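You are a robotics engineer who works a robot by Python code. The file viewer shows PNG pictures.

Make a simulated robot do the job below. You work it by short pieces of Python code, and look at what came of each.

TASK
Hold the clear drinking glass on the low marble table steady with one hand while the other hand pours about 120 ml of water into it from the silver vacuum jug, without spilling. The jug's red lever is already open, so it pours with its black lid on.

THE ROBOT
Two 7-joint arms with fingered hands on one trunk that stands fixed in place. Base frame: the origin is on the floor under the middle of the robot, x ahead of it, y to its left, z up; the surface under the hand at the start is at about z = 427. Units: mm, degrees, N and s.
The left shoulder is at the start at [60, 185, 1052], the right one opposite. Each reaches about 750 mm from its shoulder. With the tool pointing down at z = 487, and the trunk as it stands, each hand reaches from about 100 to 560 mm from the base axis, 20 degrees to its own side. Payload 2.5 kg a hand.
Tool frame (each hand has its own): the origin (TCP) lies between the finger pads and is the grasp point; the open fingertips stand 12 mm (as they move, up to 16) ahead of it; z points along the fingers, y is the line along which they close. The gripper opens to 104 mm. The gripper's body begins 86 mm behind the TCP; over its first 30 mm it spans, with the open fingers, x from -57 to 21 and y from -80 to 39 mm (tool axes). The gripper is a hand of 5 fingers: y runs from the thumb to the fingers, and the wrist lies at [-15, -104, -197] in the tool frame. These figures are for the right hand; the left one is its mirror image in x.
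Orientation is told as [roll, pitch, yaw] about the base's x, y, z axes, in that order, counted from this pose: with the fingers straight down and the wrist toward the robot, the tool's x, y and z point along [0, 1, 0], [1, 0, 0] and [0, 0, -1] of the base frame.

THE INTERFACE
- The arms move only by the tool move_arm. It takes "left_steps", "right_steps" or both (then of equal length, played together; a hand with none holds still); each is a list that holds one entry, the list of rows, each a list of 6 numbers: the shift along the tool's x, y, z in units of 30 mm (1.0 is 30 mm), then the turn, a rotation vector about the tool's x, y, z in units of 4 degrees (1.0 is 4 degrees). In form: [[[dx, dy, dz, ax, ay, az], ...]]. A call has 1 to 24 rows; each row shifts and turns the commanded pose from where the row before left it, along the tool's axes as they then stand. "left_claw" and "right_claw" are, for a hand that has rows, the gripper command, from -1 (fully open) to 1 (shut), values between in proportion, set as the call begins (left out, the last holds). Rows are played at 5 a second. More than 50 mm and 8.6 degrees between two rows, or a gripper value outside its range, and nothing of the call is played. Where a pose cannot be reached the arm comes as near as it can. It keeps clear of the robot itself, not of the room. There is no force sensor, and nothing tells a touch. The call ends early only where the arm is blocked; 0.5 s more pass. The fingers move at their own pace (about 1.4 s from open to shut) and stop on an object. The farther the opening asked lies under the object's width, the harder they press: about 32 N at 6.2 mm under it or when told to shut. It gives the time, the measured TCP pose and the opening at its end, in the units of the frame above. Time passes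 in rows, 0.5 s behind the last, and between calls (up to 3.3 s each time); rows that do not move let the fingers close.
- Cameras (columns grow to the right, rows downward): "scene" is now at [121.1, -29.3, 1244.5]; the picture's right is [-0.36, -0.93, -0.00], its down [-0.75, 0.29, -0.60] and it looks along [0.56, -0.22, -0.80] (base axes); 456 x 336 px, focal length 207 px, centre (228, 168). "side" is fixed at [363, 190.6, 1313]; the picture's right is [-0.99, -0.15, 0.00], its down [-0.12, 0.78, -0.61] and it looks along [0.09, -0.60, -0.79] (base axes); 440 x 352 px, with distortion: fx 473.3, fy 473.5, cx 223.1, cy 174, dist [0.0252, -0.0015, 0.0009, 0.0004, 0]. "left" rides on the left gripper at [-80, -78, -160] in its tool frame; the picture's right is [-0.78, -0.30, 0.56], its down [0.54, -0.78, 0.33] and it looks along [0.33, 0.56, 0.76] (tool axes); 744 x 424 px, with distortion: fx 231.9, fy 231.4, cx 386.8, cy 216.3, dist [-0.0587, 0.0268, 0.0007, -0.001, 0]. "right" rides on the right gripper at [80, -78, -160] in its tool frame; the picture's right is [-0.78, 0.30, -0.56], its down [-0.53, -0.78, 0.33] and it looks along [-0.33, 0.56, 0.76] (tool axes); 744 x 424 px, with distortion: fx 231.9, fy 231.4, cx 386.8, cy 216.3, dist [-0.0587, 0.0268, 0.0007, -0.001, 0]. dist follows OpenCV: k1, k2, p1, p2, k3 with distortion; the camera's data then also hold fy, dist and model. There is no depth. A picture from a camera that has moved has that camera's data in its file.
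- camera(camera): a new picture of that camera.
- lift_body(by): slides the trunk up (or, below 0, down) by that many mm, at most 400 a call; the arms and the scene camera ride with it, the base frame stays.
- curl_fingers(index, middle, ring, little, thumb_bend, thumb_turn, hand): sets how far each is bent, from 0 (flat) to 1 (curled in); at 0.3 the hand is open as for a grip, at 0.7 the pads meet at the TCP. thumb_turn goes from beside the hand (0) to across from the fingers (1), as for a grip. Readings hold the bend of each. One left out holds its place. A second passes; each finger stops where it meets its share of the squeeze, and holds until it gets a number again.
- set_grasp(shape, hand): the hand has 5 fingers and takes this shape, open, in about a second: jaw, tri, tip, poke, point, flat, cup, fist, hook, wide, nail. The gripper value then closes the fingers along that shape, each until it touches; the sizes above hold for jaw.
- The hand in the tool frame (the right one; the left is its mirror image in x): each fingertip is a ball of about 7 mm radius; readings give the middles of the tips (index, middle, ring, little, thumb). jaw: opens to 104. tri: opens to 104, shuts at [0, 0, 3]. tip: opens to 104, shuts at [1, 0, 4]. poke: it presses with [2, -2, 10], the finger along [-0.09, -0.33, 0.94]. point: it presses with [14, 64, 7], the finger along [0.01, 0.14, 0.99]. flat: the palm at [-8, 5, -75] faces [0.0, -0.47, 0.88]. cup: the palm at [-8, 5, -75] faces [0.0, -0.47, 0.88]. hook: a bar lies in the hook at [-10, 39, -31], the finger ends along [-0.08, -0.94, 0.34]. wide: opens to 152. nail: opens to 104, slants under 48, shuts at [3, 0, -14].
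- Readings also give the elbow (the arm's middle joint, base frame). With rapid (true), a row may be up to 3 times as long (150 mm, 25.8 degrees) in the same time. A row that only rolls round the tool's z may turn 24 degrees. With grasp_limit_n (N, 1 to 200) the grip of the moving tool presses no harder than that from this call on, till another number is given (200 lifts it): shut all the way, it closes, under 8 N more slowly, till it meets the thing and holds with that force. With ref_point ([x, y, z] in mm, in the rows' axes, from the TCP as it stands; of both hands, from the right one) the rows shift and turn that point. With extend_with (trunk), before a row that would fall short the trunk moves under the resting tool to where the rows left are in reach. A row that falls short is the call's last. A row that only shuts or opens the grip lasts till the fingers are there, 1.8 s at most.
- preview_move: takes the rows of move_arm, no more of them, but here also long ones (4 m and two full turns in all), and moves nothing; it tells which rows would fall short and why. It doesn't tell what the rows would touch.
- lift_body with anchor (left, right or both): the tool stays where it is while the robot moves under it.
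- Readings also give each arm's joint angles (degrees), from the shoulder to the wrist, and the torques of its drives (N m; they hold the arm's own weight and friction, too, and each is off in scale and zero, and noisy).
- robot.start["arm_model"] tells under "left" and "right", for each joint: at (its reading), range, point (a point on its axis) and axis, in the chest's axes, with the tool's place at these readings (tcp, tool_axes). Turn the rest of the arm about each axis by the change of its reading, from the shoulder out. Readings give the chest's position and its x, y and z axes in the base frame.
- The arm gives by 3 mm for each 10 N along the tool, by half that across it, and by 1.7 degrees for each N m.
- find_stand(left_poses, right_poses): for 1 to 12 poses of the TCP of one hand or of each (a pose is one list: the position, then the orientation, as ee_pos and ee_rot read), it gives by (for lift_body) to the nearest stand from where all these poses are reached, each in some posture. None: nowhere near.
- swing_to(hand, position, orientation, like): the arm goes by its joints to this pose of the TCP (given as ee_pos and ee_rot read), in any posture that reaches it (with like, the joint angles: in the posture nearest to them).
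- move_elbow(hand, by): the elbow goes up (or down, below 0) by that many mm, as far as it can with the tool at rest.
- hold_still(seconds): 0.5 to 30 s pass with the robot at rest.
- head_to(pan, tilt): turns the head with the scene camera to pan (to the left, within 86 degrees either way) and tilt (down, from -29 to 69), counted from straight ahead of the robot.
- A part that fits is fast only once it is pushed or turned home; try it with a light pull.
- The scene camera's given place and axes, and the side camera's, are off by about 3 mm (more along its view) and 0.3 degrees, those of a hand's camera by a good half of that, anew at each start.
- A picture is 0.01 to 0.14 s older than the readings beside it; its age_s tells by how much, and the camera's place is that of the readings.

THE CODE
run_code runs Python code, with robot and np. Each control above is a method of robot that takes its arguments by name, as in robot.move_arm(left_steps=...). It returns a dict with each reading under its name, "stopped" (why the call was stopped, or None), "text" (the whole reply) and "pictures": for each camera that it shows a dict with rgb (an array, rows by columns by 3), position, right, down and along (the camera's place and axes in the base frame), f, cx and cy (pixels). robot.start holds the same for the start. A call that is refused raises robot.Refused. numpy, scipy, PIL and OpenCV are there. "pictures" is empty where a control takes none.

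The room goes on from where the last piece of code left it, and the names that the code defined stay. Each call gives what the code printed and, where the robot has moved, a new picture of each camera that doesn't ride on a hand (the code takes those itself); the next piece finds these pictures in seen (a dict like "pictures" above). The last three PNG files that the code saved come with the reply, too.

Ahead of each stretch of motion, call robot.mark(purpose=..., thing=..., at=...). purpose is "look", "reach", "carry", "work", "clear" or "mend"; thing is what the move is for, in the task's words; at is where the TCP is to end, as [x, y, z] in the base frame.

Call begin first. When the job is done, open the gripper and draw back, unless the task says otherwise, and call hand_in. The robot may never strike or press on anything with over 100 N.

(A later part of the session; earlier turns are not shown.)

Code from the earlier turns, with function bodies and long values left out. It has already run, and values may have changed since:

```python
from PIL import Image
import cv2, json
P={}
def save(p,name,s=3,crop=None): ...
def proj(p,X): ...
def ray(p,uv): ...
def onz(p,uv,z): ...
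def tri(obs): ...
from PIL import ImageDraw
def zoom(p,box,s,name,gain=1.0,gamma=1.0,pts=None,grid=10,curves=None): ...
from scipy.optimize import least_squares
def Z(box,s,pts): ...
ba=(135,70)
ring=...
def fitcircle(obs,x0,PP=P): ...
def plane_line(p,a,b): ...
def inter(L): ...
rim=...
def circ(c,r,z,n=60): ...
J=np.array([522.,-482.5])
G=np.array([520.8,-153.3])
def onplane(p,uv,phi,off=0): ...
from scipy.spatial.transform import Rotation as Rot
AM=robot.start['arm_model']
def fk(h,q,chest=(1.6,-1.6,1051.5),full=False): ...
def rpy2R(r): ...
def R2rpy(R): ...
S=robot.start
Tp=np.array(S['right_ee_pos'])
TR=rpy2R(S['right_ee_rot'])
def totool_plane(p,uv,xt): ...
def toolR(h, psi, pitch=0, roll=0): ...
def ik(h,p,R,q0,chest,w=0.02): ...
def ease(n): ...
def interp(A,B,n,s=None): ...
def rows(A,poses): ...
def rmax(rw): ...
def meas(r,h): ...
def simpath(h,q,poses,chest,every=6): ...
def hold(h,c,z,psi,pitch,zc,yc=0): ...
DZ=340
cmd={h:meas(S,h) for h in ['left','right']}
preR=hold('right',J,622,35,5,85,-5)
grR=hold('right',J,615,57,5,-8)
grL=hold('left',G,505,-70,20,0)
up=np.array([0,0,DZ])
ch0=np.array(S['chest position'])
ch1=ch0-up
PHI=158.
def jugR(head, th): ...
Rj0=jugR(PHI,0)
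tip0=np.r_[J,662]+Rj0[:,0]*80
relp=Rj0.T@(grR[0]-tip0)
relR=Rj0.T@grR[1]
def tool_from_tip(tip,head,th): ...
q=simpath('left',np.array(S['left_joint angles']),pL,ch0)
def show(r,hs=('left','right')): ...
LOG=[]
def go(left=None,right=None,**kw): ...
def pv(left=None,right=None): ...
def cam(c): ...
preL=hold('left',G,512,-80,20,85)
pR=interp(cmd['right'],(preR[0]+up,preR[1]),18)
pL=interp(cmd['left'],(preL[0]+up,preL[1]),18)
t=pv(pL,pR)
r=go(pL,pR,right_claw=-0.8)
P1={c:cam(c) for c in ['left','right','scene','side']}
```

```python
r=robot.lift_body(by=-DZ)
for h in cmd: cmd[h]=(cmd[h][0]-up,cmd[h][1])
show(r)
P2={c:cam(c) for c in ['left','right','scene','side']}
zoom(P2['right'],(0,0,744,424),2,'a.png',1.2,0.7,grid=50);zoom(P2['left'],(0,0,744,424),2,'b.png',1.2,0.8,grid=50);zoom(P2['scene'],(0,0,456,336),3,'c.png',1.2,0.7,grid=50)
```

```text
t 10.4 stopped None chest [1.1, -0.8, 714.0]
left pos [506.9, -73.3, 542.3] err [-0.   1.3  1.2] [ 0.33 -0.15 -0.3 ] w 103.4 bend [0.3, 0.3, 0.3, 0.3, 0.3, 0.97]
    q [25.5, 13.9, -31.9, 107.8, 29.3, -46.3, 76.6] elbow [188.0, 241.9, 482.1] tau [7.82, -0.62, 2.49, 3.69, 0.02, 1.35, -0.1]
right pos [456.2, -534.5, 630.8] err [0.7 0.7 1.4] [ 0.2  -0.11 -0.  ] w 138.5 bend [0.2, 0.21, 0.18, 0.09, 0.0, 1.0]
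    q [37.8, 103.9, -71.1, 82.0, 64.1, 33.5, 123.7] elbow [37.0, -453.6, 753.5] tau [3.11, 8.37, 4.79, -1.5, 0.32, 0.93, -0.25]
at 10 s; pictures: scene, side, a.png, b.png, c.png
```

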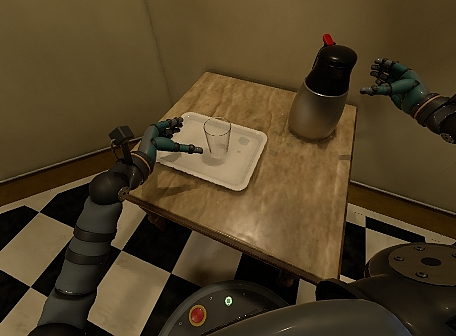

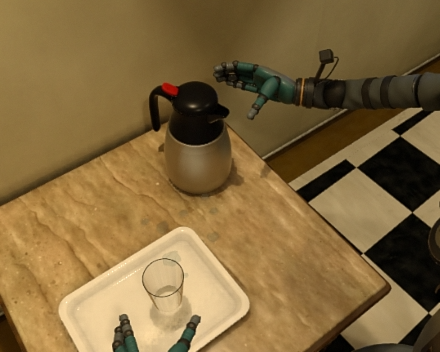

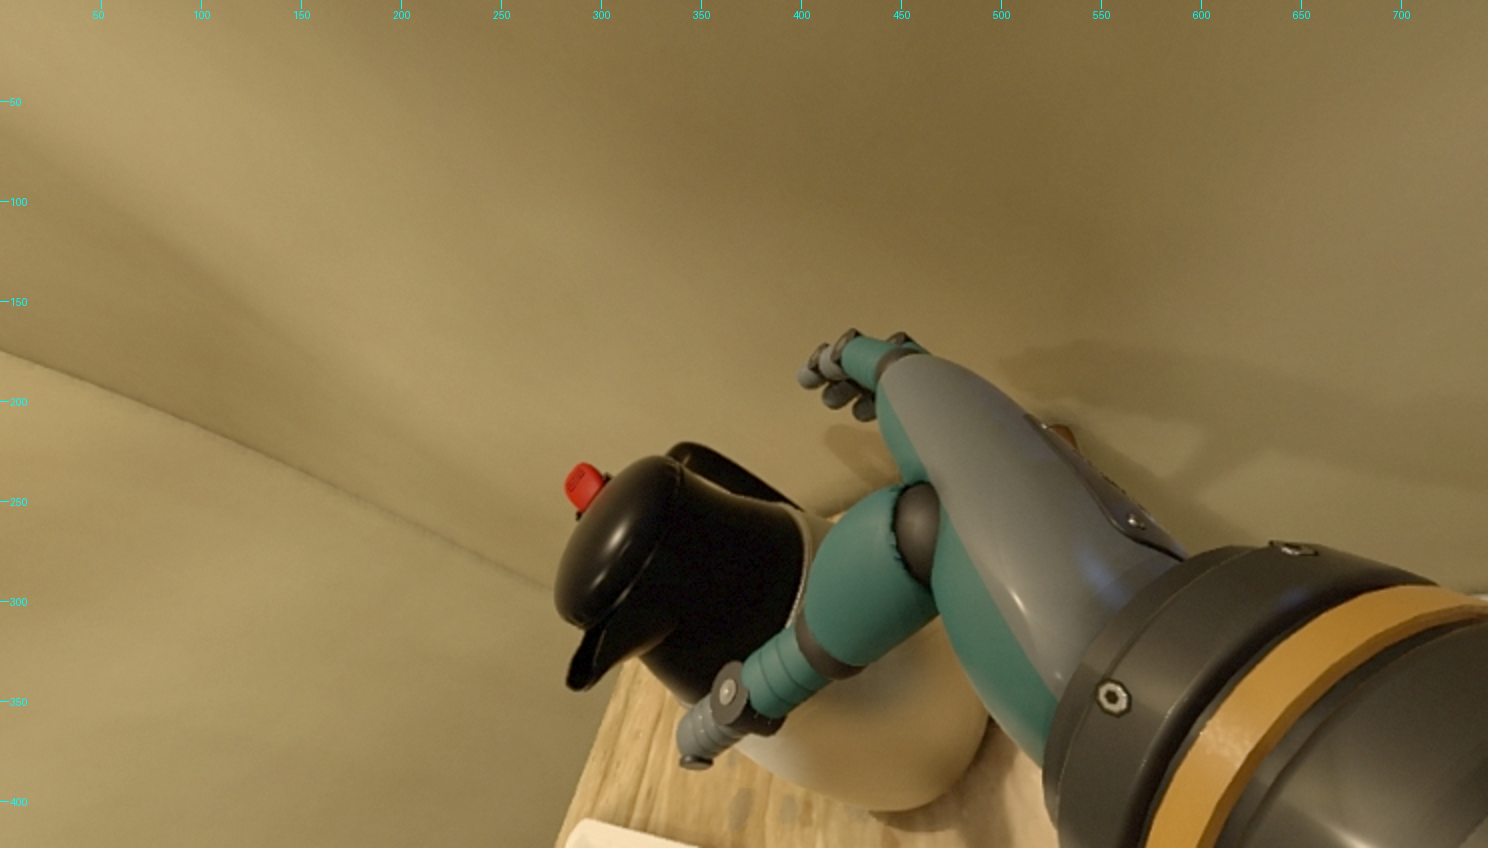

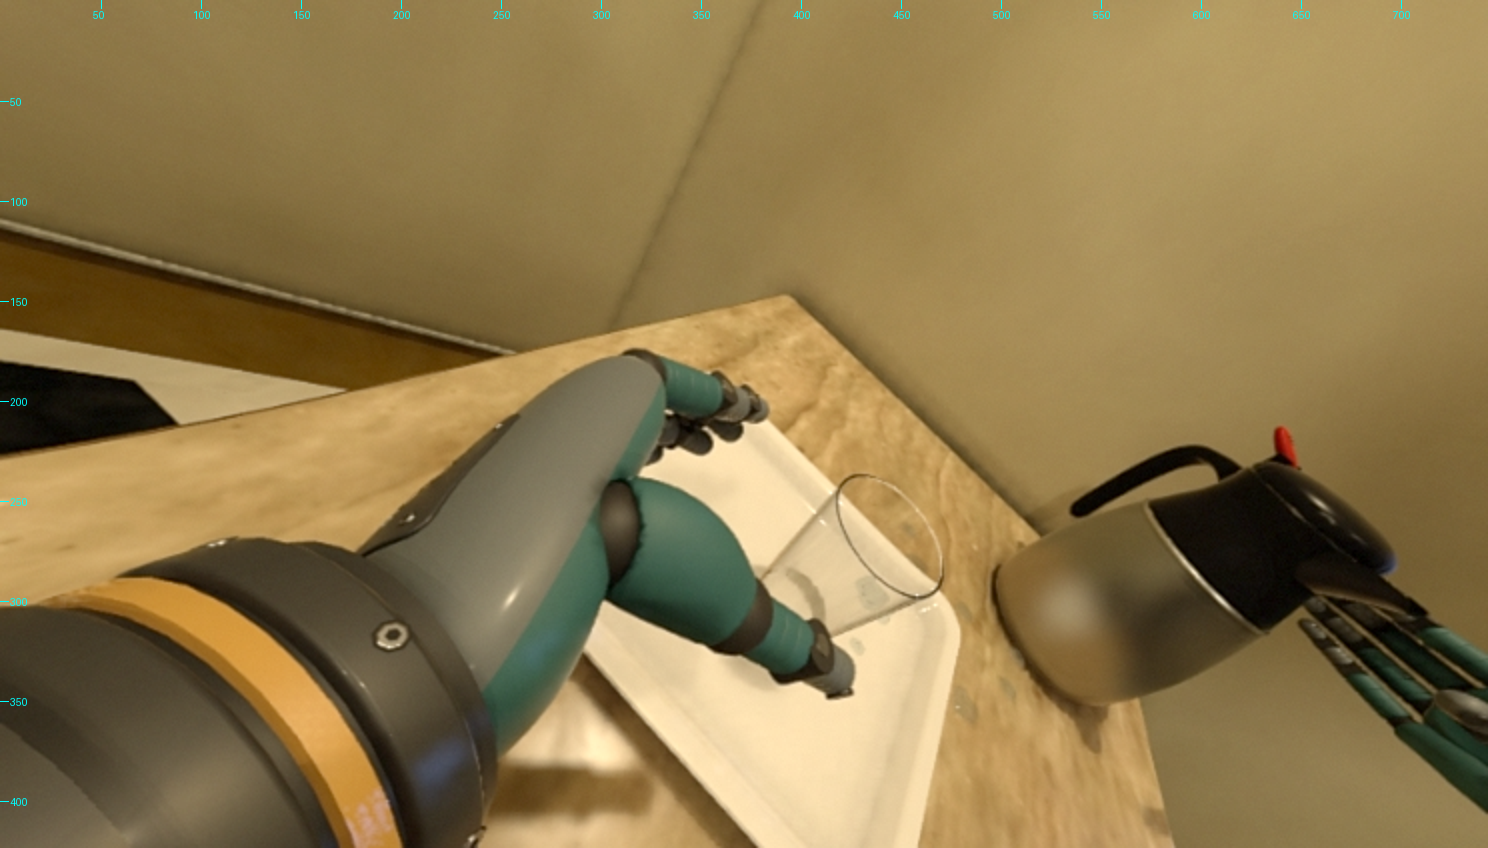

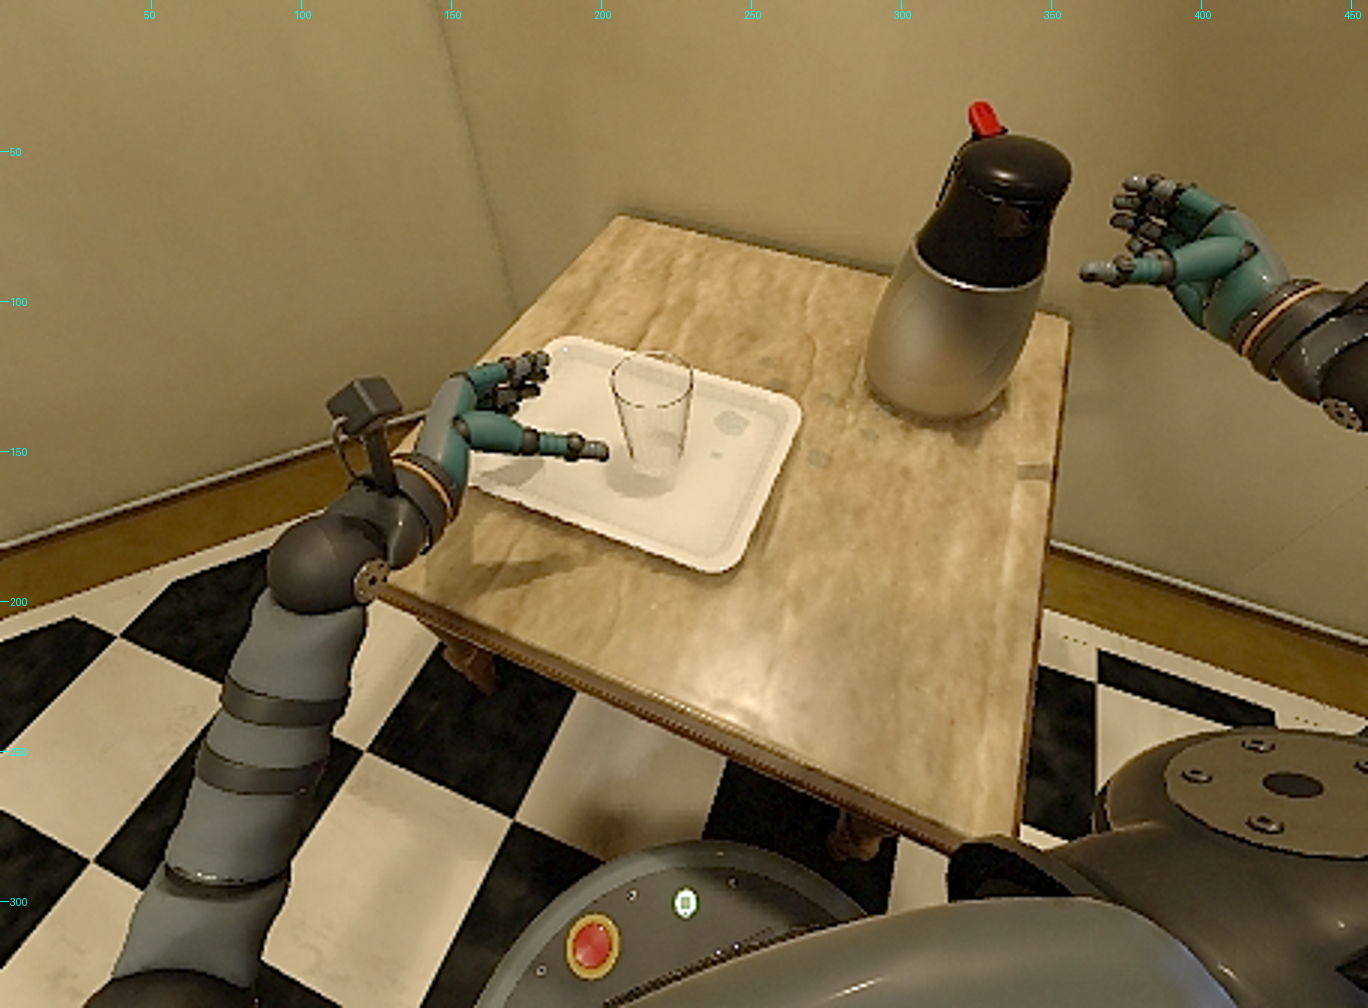

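```python
zoom(P2['right'],(270,210,420,370),7,'a.png',1.6,0.5)
zoom(P2['left'],(520,200,730,360),6,'b.png',1.5,0.55)
zoom(P1['left'],(395,285,510,395),9,'c.png',1.5,0.55)
```

```text
at 10 s; pictures: a.png, b.png, c.png
```

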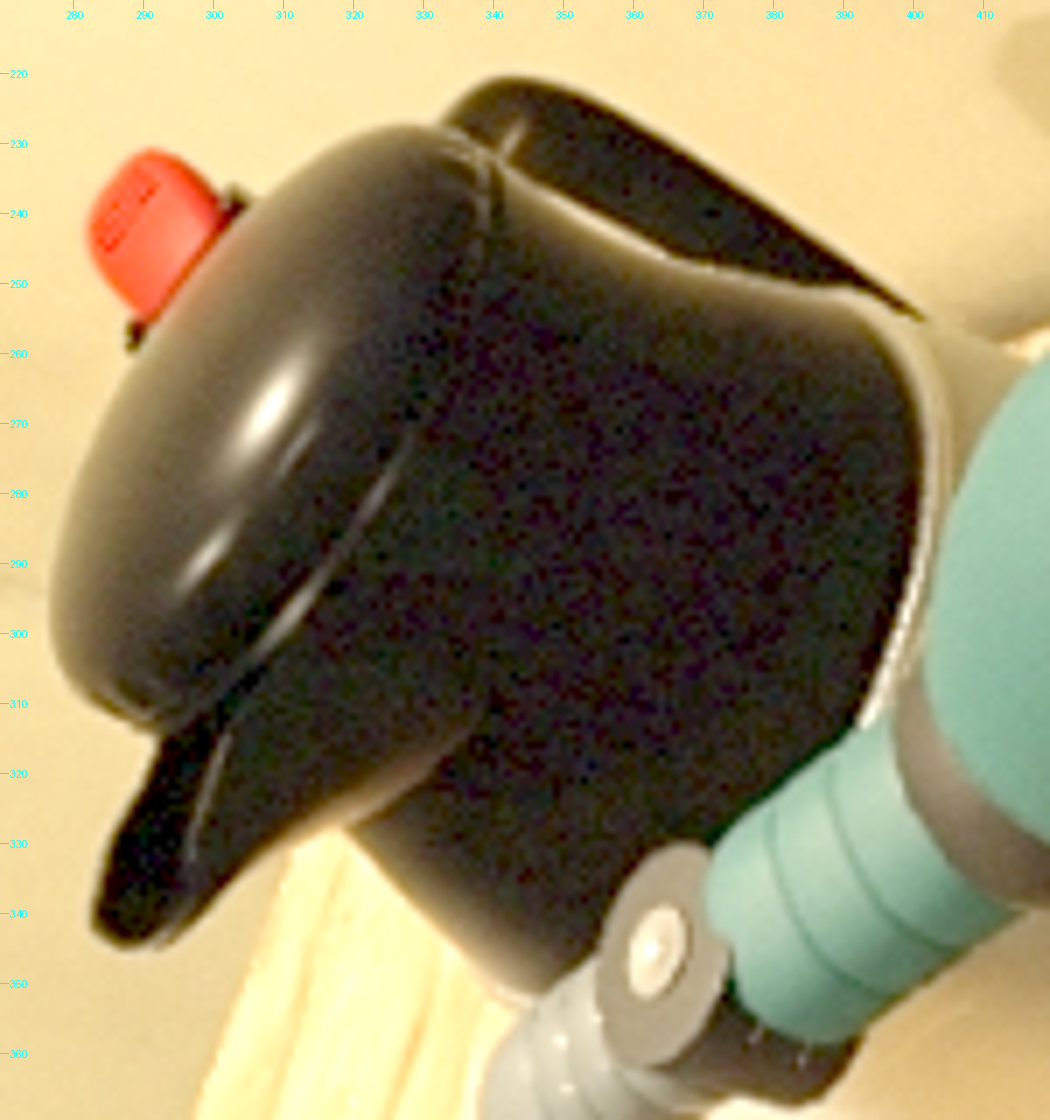

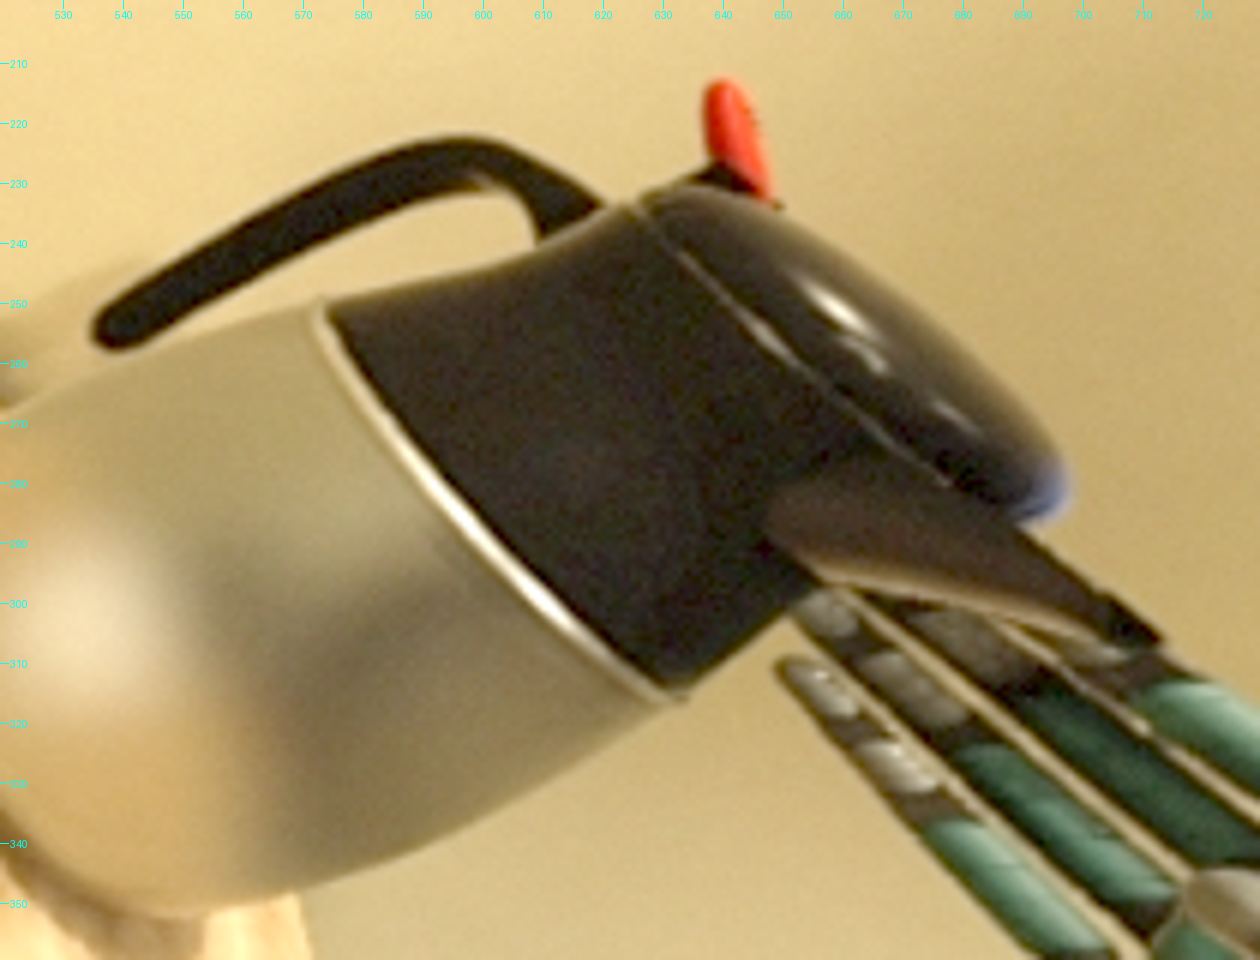

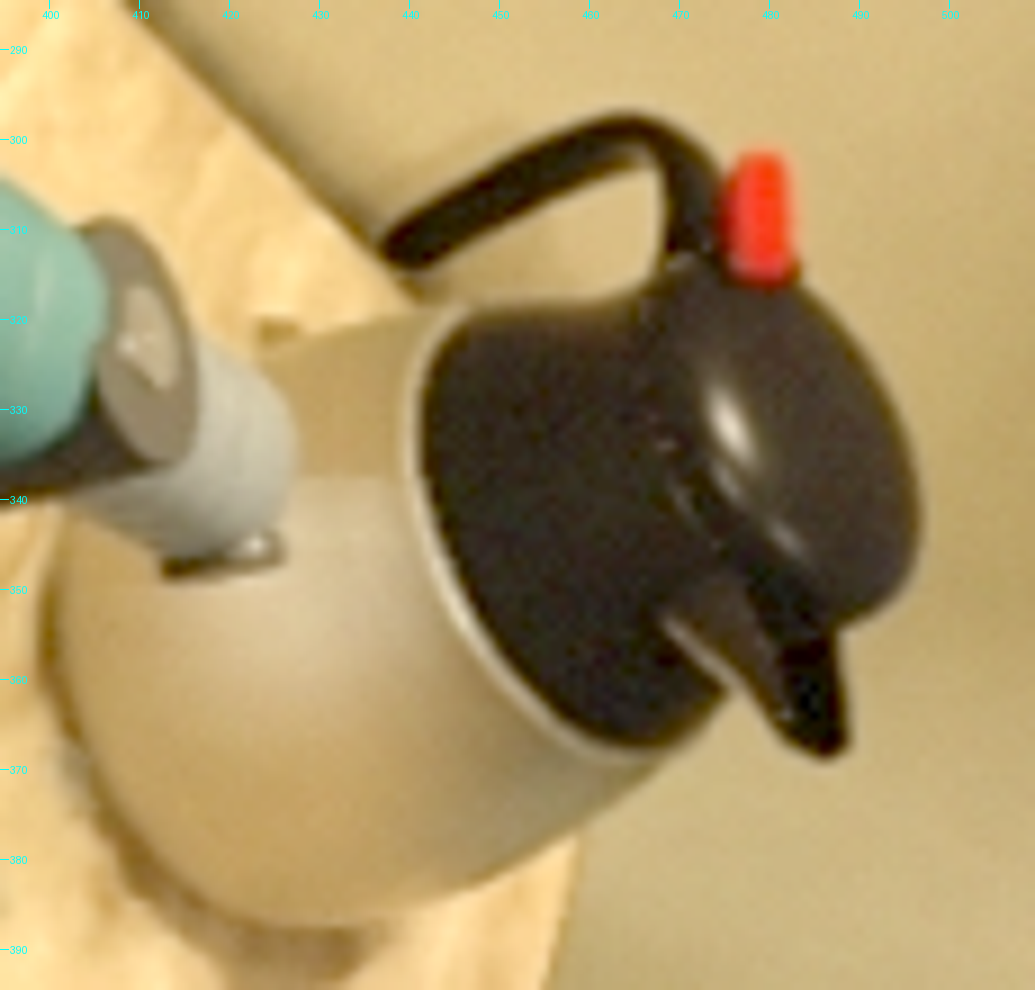

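```python
bR=(270,210);bL=(520,200);bL1=(395,285)
PP={'R2':P2['right'],'L2':P2['left'],'L1':P1['left'],'side':P['side'],'R0':P['right']}
ring2={'R2':Z(bR,7,[(850,292),(910,345),(933,420),(928,530),(905,630),(872,715)]),
'L2':Z(bL,6,[(318,315),(370,405),(450,505),(550,605),(640,680),(675,695)]),
'L1':Z(bL1,9,[(445,315),(413,380),(415,480),(455,610),(540,720),(640,755)]),'side':ring['side'],'R0':ring['right']}
print(fitcircle(ring2,[522,-482,580,59],PP))
for cs in [('R2','L2'),('R2','L1'),('L2','side')]: print(cs,fitcircle({c:ring2[c] for c in cs},[522,-482,580,59],PP)[0])
seam={'R2':Z(bR,7,[(470,155),(487,200),(410,440),(340,560),(260,650)]),'L2':Z(bL,6,[(640,210),(690,260),(770,345),(860,420),(945,480)])}
print('seam',fitcircle(seam,[522,-482,655,44],PP))
print('tip',tri([(P2['right'],Z(bR,7,[(118,943)])[0]),(P2['left'],Z(bL,6,[(1160,642)])[0]),(P1['left'],Z(bL1,9,[(828,755)])[0]),(P['side'],Z(ba,8,[(742,358)])[0])]))
print('hend',tri([(P2['left'],Z(bL,6,[(110,335)])[0]),(P1['left'],Z(bL1,9,[(400,250)])[0]),(P['side'],Z(ba,8,[(171,470)])[0])]))
print('lever tip',tri([(P2['right'],Z(bR,7,[(120,180)])[0]),(P2['left'],Z(bL,6,[(722,85)])[0]),(P1['left'],Z(bL1,9,[(765,157)])[0]),(P2['scene'],(978/3-.5,104/3-.5))]))
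print('glass',fitcircle({'L2':[(x/2-.5,y/2-.5) for x,y in [(862,474),(837,500),(850,548),(890,587),(920,597),(942,568),(925,518),(895,487)]],'side':rim['side'],'R0':rim['right'],'L0':rim['left']},[521,-153,536,36],{**PP,'L0':P['left']}))
def ortho(p,o,u,v,ur,vr,s=4,gamma=.55,gain=1.5,step=20):
    U,V=np.meshgrid(np.arange(ur[0],ur[1],1/s),np.arange(vr[1],vr[0],-1/s))
    X=o+U[...,None]*u+V[...,None]*v
    uv=proj(p,X.reshape(-1,3)).reshape(*U.shape,2).astype(np.float32)
    a=cv2.remap(np.asarray(p['rgb']).astype(np.uint8),uv[...,0],uv[...,1],cv2.INTER_CUBIC)
    im=Image.fromarray((np.clip((a/255.)**gamma*gain,0,1)*255).astype(np.uint8));d=ImageDraw.Draw(im,'RGBA')
    for x in range(int(np.ceil(ur[0]/step))*step,ur[1],step):
        d.line([(x-ur[0])*s,0,(x-ur[0])*s,im.height],fill=(0,200,255,70));d.text(((x-ur[0])*s+2,2),str(x),fill=(0,0,255))
    for y in range(int(np.ceil(vr[0]/step))*step,vr[1],step):
        d.line([0,(vr[1]-y)*s,im.width,(vr[1]-y)*s],fill=(0,200,255,70));d.text((2,(vr[1]-y)*s),str(y),fill=(0,0,255))
    return im
def hd(a): return np.array([np.cos(np.radians(a)),np.sin(np.radians(a)),0])
ez=np.array([0,0,1.])
ortho(P2['left'],np.r_[J,0],hd(159),ez,(-130,100),(480,710)).save('a.png')
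ortho(P2['right'],np.r_[J,0],hd(159),ez,(-130,100),(480,710)).save('b.png')
```

```text
(array([ 521. , -481.7,  580.5,   58.2]), array([ 0.1, -0.9, -0.7, -0.6, -0.1,  0.4,  0.7,  0.6,  0.7,  0.3,  0.9,
        1.8,  1.1,  0.6,  0.2,  0.8,  1.1,  0.5,  1.1, -0. , -1. , -1.4,
       -1.6, -1.8, -2. , -1.6, -0.6,  0.1,  0. ,  0.1,  0.4,  0.3,  0.5,
        0.6,  0.7]))
('R2', 'L2') [ 521.2 -477.8  581.5   61.5]
('R2', 'L1') [ 520.8 -479.8  581.3   59.6]
('L2', 'side') [ 523.8 -491.6  578.4   61.2]
seam (array([ 522.4, -475.2,  651.7,   47.5]), array([ 0.4, -0.7,  0.3,  0.7, -0.5, -0.7, -0.5,  1. ,  0.7, -0.4]))
tip (array([ 448. , -447.9,  657. ]), [array([ 1.6, -5.2]), array([ 2.4, -2.2]), array([-0.9,  0.2]), array([1.7, 1.5])])
hend (array([ 628.6, -534.3,  500.4]), [array([-0.9, -0.9]), array([ 0.3, -0.2]), array([1.1, 0.2])])
lever tip (array([ 581. , -477.7,  685.1]), [array([0.8, 0.3]), array([ 1.4, -0.6]), array([-0.3, -0.1]), array([0.2, 0.1])])
glass (array([ 522.8, -154.2,  531.1,   36.9]), array([-1.4, -0.3,  1.8,  1.5,  1.8, -0.3, -0.3, -0.8,  2.1,  1.9,  1. ,
        0.4, -0.6, -1.8, -2.3, -2.3, -1.6, -0.7,  0.4,  1.1,  0.2,  1.1,
        1.5,  1.2,  0.4, -0.7, -0.9, -1.5, -1. , -0.2,  0.5,  0.9,  1.2,
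        1.2,  0.4, -0.4, -1.1, -1.3, -1.7, -0.7,  0.2]))
at 10 s; pictures: a.png, b.png
```

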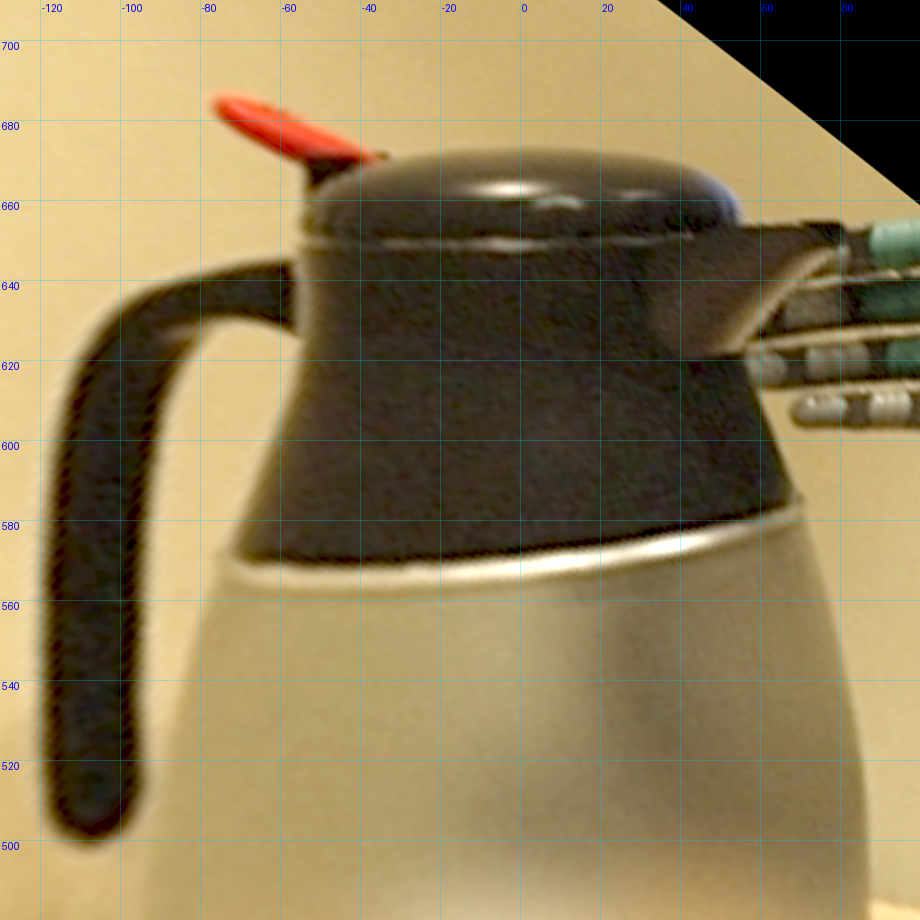

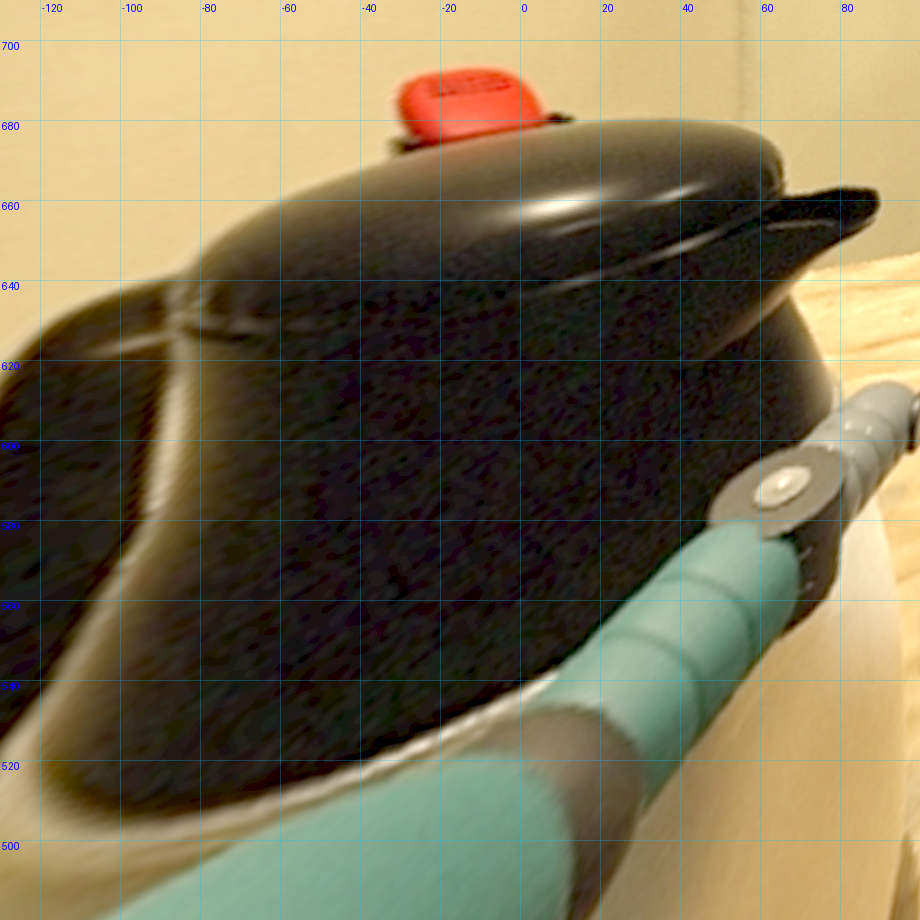

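```python
J=np.array([521.,-480.3]);PHI=155.
s=ease(11)
path=[]
for t in s:
    c=np.array([522.,-482.5])*(1-t)+J*t
    path.append(hold('right',c,622+(611-622)*min(1,t*1.5),35+22*t,5,85-95*t,-5+3*t))
t=pv(right=path);print(t,rmax(rows(cmd['right'],path)))
assert t.startswith('every row')
robot.mark(purpose='reach',thing='silver vacuum jug',at=[float(v) for v in path[-1][0]])
r=go(right=path,right_claw=-0.71);show(r,['right']);print(r['right_fingertips'])
P3={c:cam(c) for c in ['left','right','scene','side']}
zoom(P3['right'],(250,120,600,424),3,'a.png',1.5,0.55,grid=50);zoom(P3['left'],(520,200,744,380),5,'b.png',1.5,0.55);zoom(P3['side'],(135,60,315,205),6,'c.png',1.3,0.6)
```

```text
every row is in reach
right fingertips at the last pose, as now bent (base frame): [[587.0, -519.0, 618.0], [587.0, -520.0, 601.0], [585.0, -525.0, 585.0], [570.0, -541.0, 571.0], [461.0, -437.0, 612.0]] (np.float64(11.0), np.float64(2.4))
t 12.8 stopped None chest [1.1, -0.8, 714.0]
right pos [528.5, -475.1, 610.8] err [ 0.4 -2.1  0.7] [ 0.03  0.22 -0.3 ] w 129.9 bend [0.23, 0.23, 0.22, 0.13, 0.0, 1.0]
    q [46.2, 77.6, -56.0, 51.8, 4.4, 48.1, 163.9] elbow [119.3, -445.6, 671.2] tau [6.22, 5.62, 4.28, 0.67, 0.59, 0.34, -0.16]
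[[5.3, 72.4, -5.0], [-11.1, 71.4, -4.5], [-26.6, 71.9, -7.0], [-43.8, 70.2, -29.8], [0.0, -71.6, -6.3]]
at 13 s; pictures: scene, side, a.png, b.png, c.png
```

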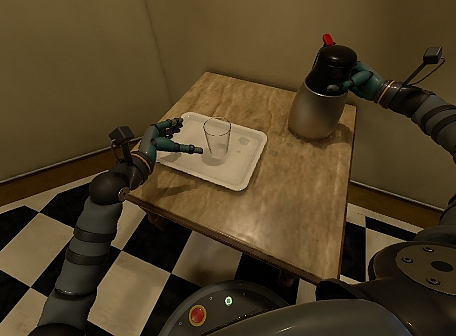

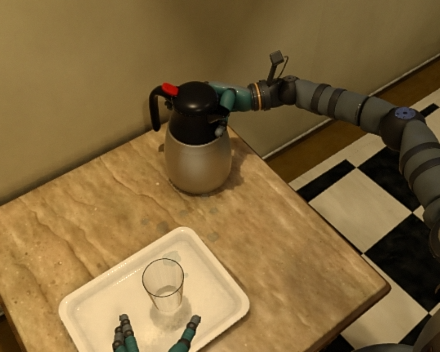

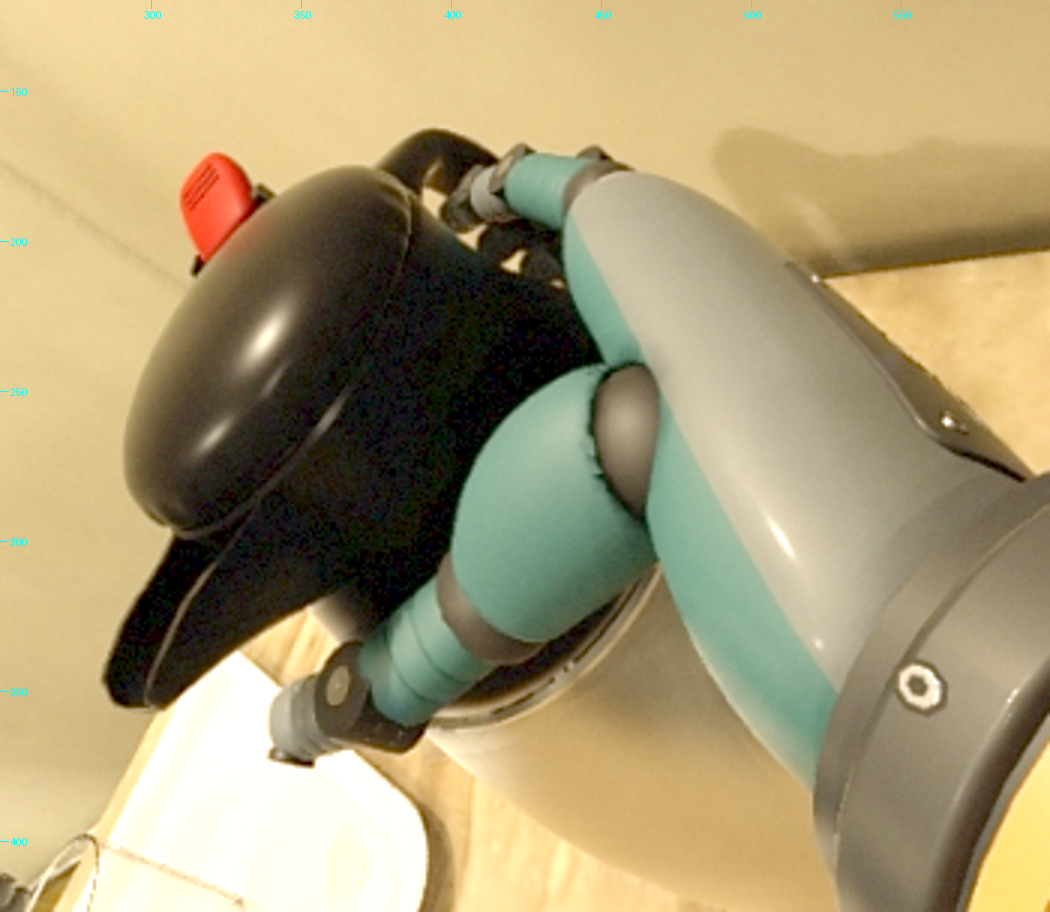

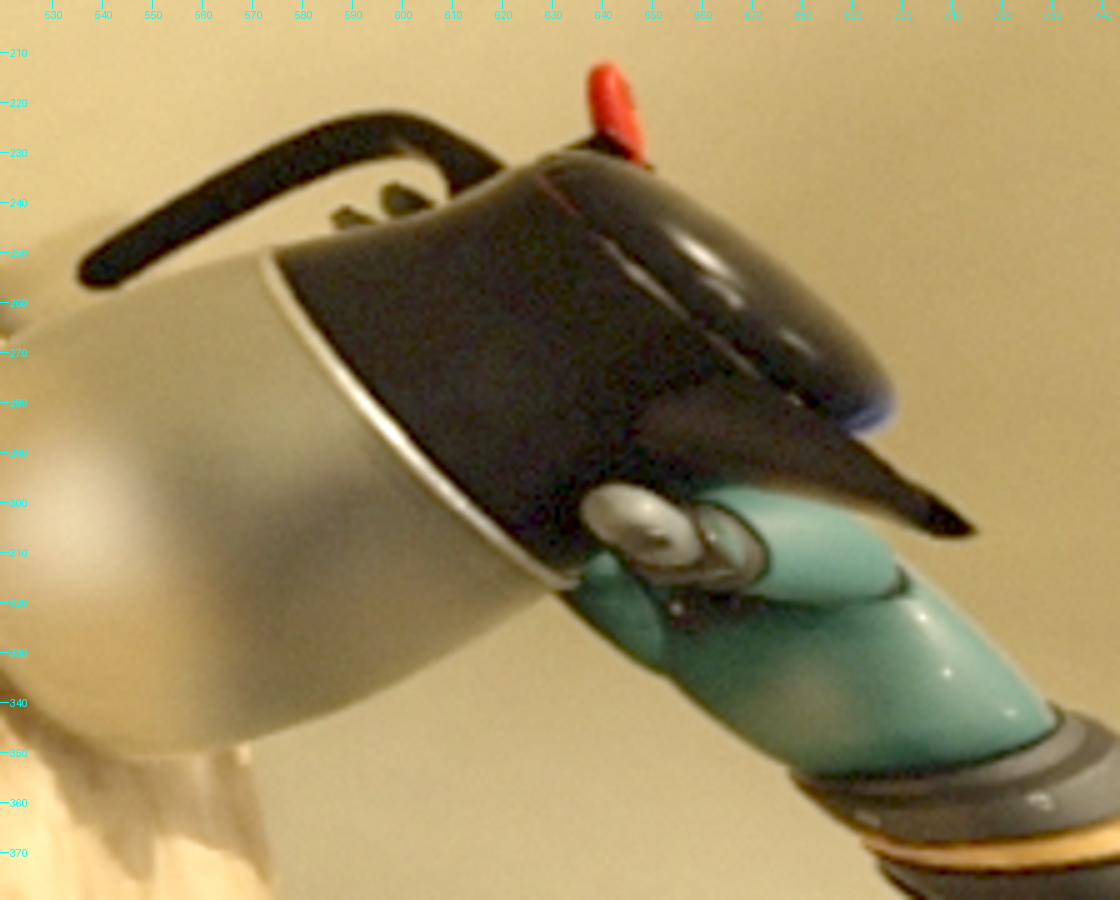

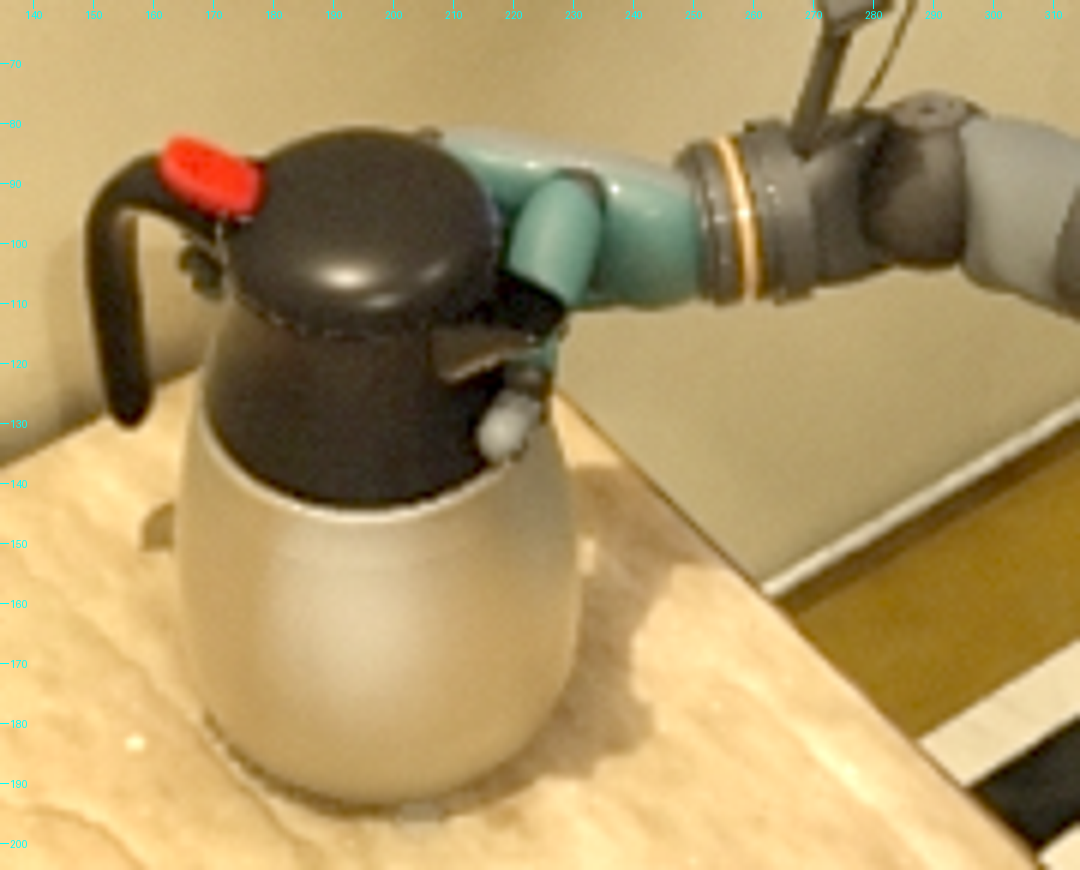

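```python
r=go(right=[cmd['right']],right_claw=1.0);show(r,['right']);print(r['right_fingertips'])
rG=r
P4={c:cam(c) for c in ['left','right','scene','side']}
zoom(P4['right'],(250,120,600,424),3,'a.png',1.5,0.55,grid=50);zoom(P4['left'],(520,200,744,380),5,'b.png',1.5,0.55);zoom(P4['side'],(135,60,315,205),6,'c.png',1.3,0.6)
```

```text
t 13.5 stopped None chest [1.0, -0.9, 714.0]
right pos [529.0, -475.3, 611.0] err [ 0.9 -2.3  0.9] [-0.06  0.28 -0.3 ] w 121.3 bend [0.27, 0.27, 0.28, 0.13, 0.0, 1.0]
    q [46.5, 77.5, -56.0, 51.6, 4.0, 48.1, 164.1] elbow [120.4, -445.0, 671.6] tau [6.15, 5.79, 4.78, 0.79, 0.85, 0.21, -0.11]
[[5.9, 64.4, -0.5], [-10.8, 65.0, 1.2], [-27.3, 63.4, -2.5], [-42.8, 68.5, -29.1], [0.0, -73.4, -6.2]]
at 13 s; pictures: scene, side, a.png, b.png, c.png
```

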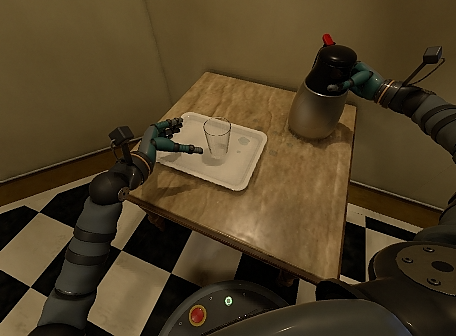

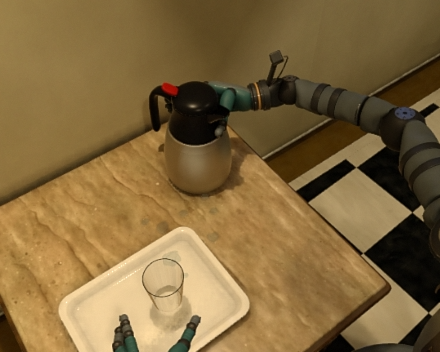

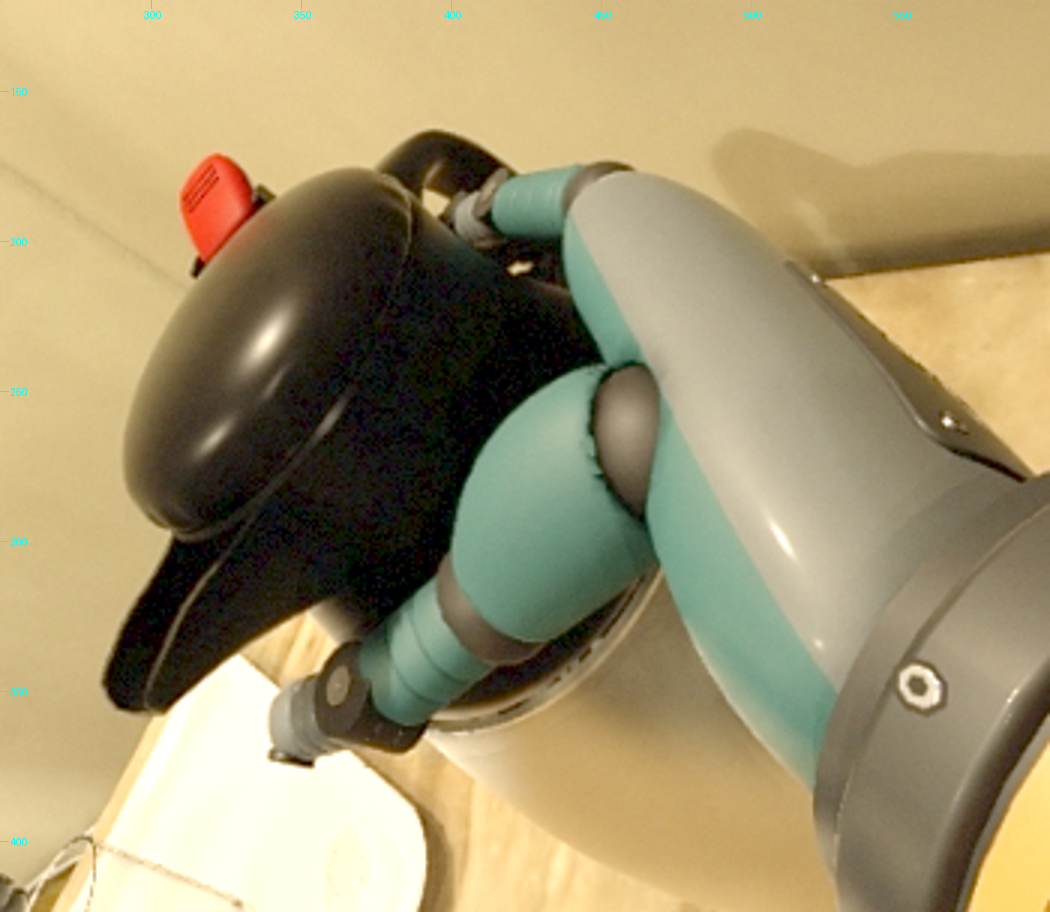

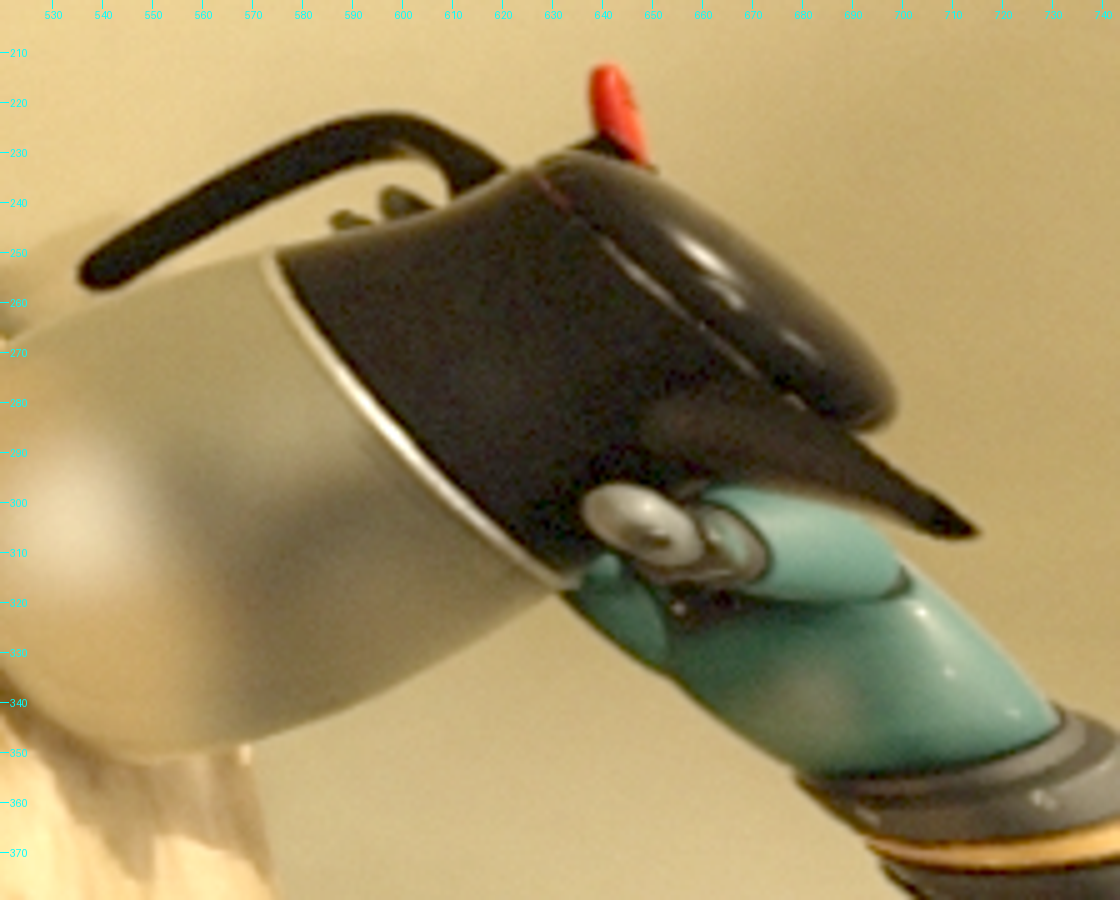

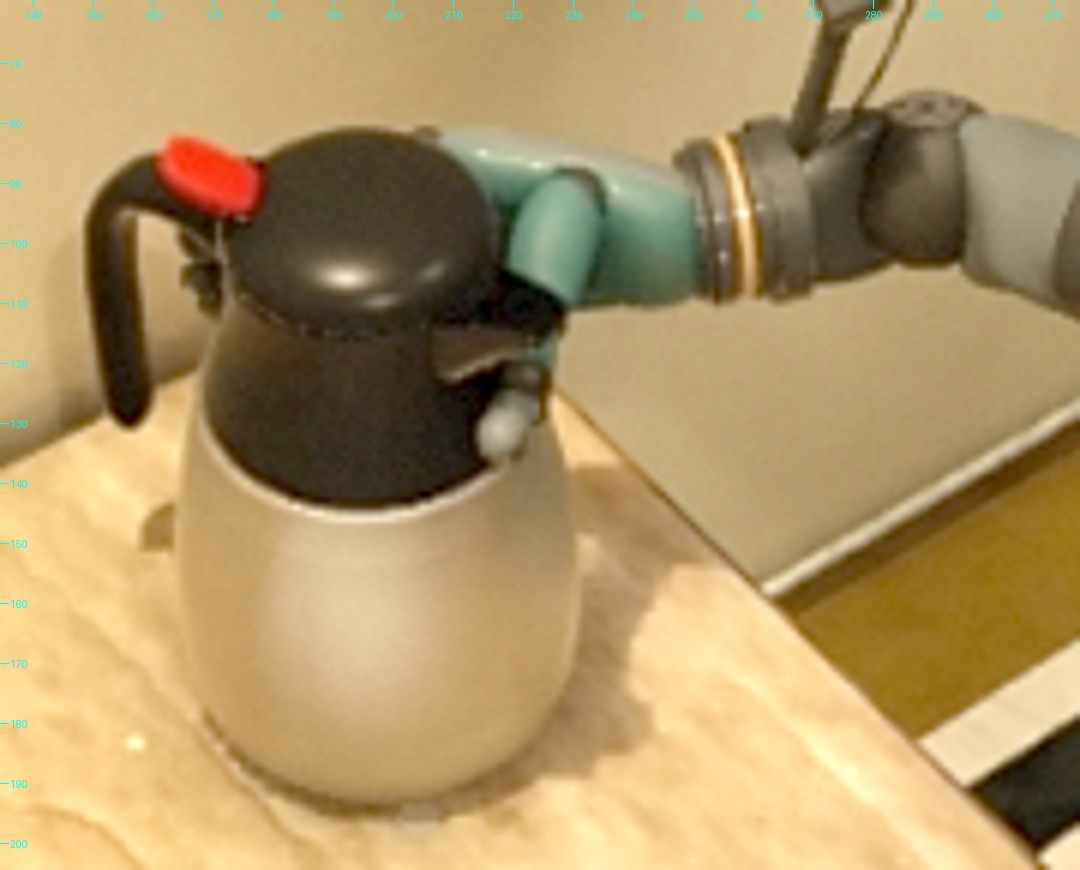

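```python
grasp=cmd['right']
robot.mark(purpose='carry',thing='silver vacuum jug',at=[float(v) for v in grasp[0]+[0,0,25]])
r=go(right=interp(grasp,(grasp[0]+[0,0,25],grasp[1]),6));show(r,['right']);print(r['right_fingertips'])
rL=r
P5={c:cam(c) for c in ['left','right','scene','side']}
zoom(P5['right'],(250,120,600,424),3,'a.png',1.5,0.55,grid=50);zoom(P5['left'],(480,180,744,380),4,'b.png',1.5,0.55);zoom(P5['side'],(135,60,315,205),6,'c.png',1.3,0.6)
def jac(h,q,chest):
    p0,Rr=fk(h,q,chest);Jm=[]
    for i in range(7):
        d=np.array(q,float);d[i]+=0.01;p,R=fk(h,d,chest)
        Jm.append(np.r_[(p-p0)/1000,Rot.from_matrix(R@Rr.T).as_rotvec()]/np.radians(0.01))
    return np.array(Jm)
Jm=jac('right',r['right_joint angles'],r['chest position'])
print('dtau',np.round(np.array(r['right_joint torques'])-rG['right_joint torques'],2),'per N',Jm[:,2].round(3))
```

```text
t 15.2 stopped None chest [3.4, -2.9, 713.5]
right pos [530.3, -473.3, 633.2] err [ 2.2 -0.3 -1.9] [ 0.11 -0.19 -0.1 ] w 107.6 bend [0.4, 0.38, 0.3, 0.13, 0.0, 1.0]
    q [48.9, 79.7, -56.0, 54.8, 2.0, 46.6, 167.5] elbow [113.7, -448.1, 681.4] tau [11.38, 10.56, 10.51, 0.86, 3.34, 0.55, 0.21]
[[2.9, 45.9, 2.6], [-10.7, 49.3, 4.2], [-26.5, 60.4, -0.1], [-42.8, 68.5, -29.1], [-5.4, -75.1, -8.0]]
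dtau [5.23 4.77 5.73 0.07 2.49 0.34 0.32] per N [0.467 0.188 0.421 0.037 0.183 0.037 0.036]
at 15 s; pictures: scene, side, a.png, b.png, c.png
```

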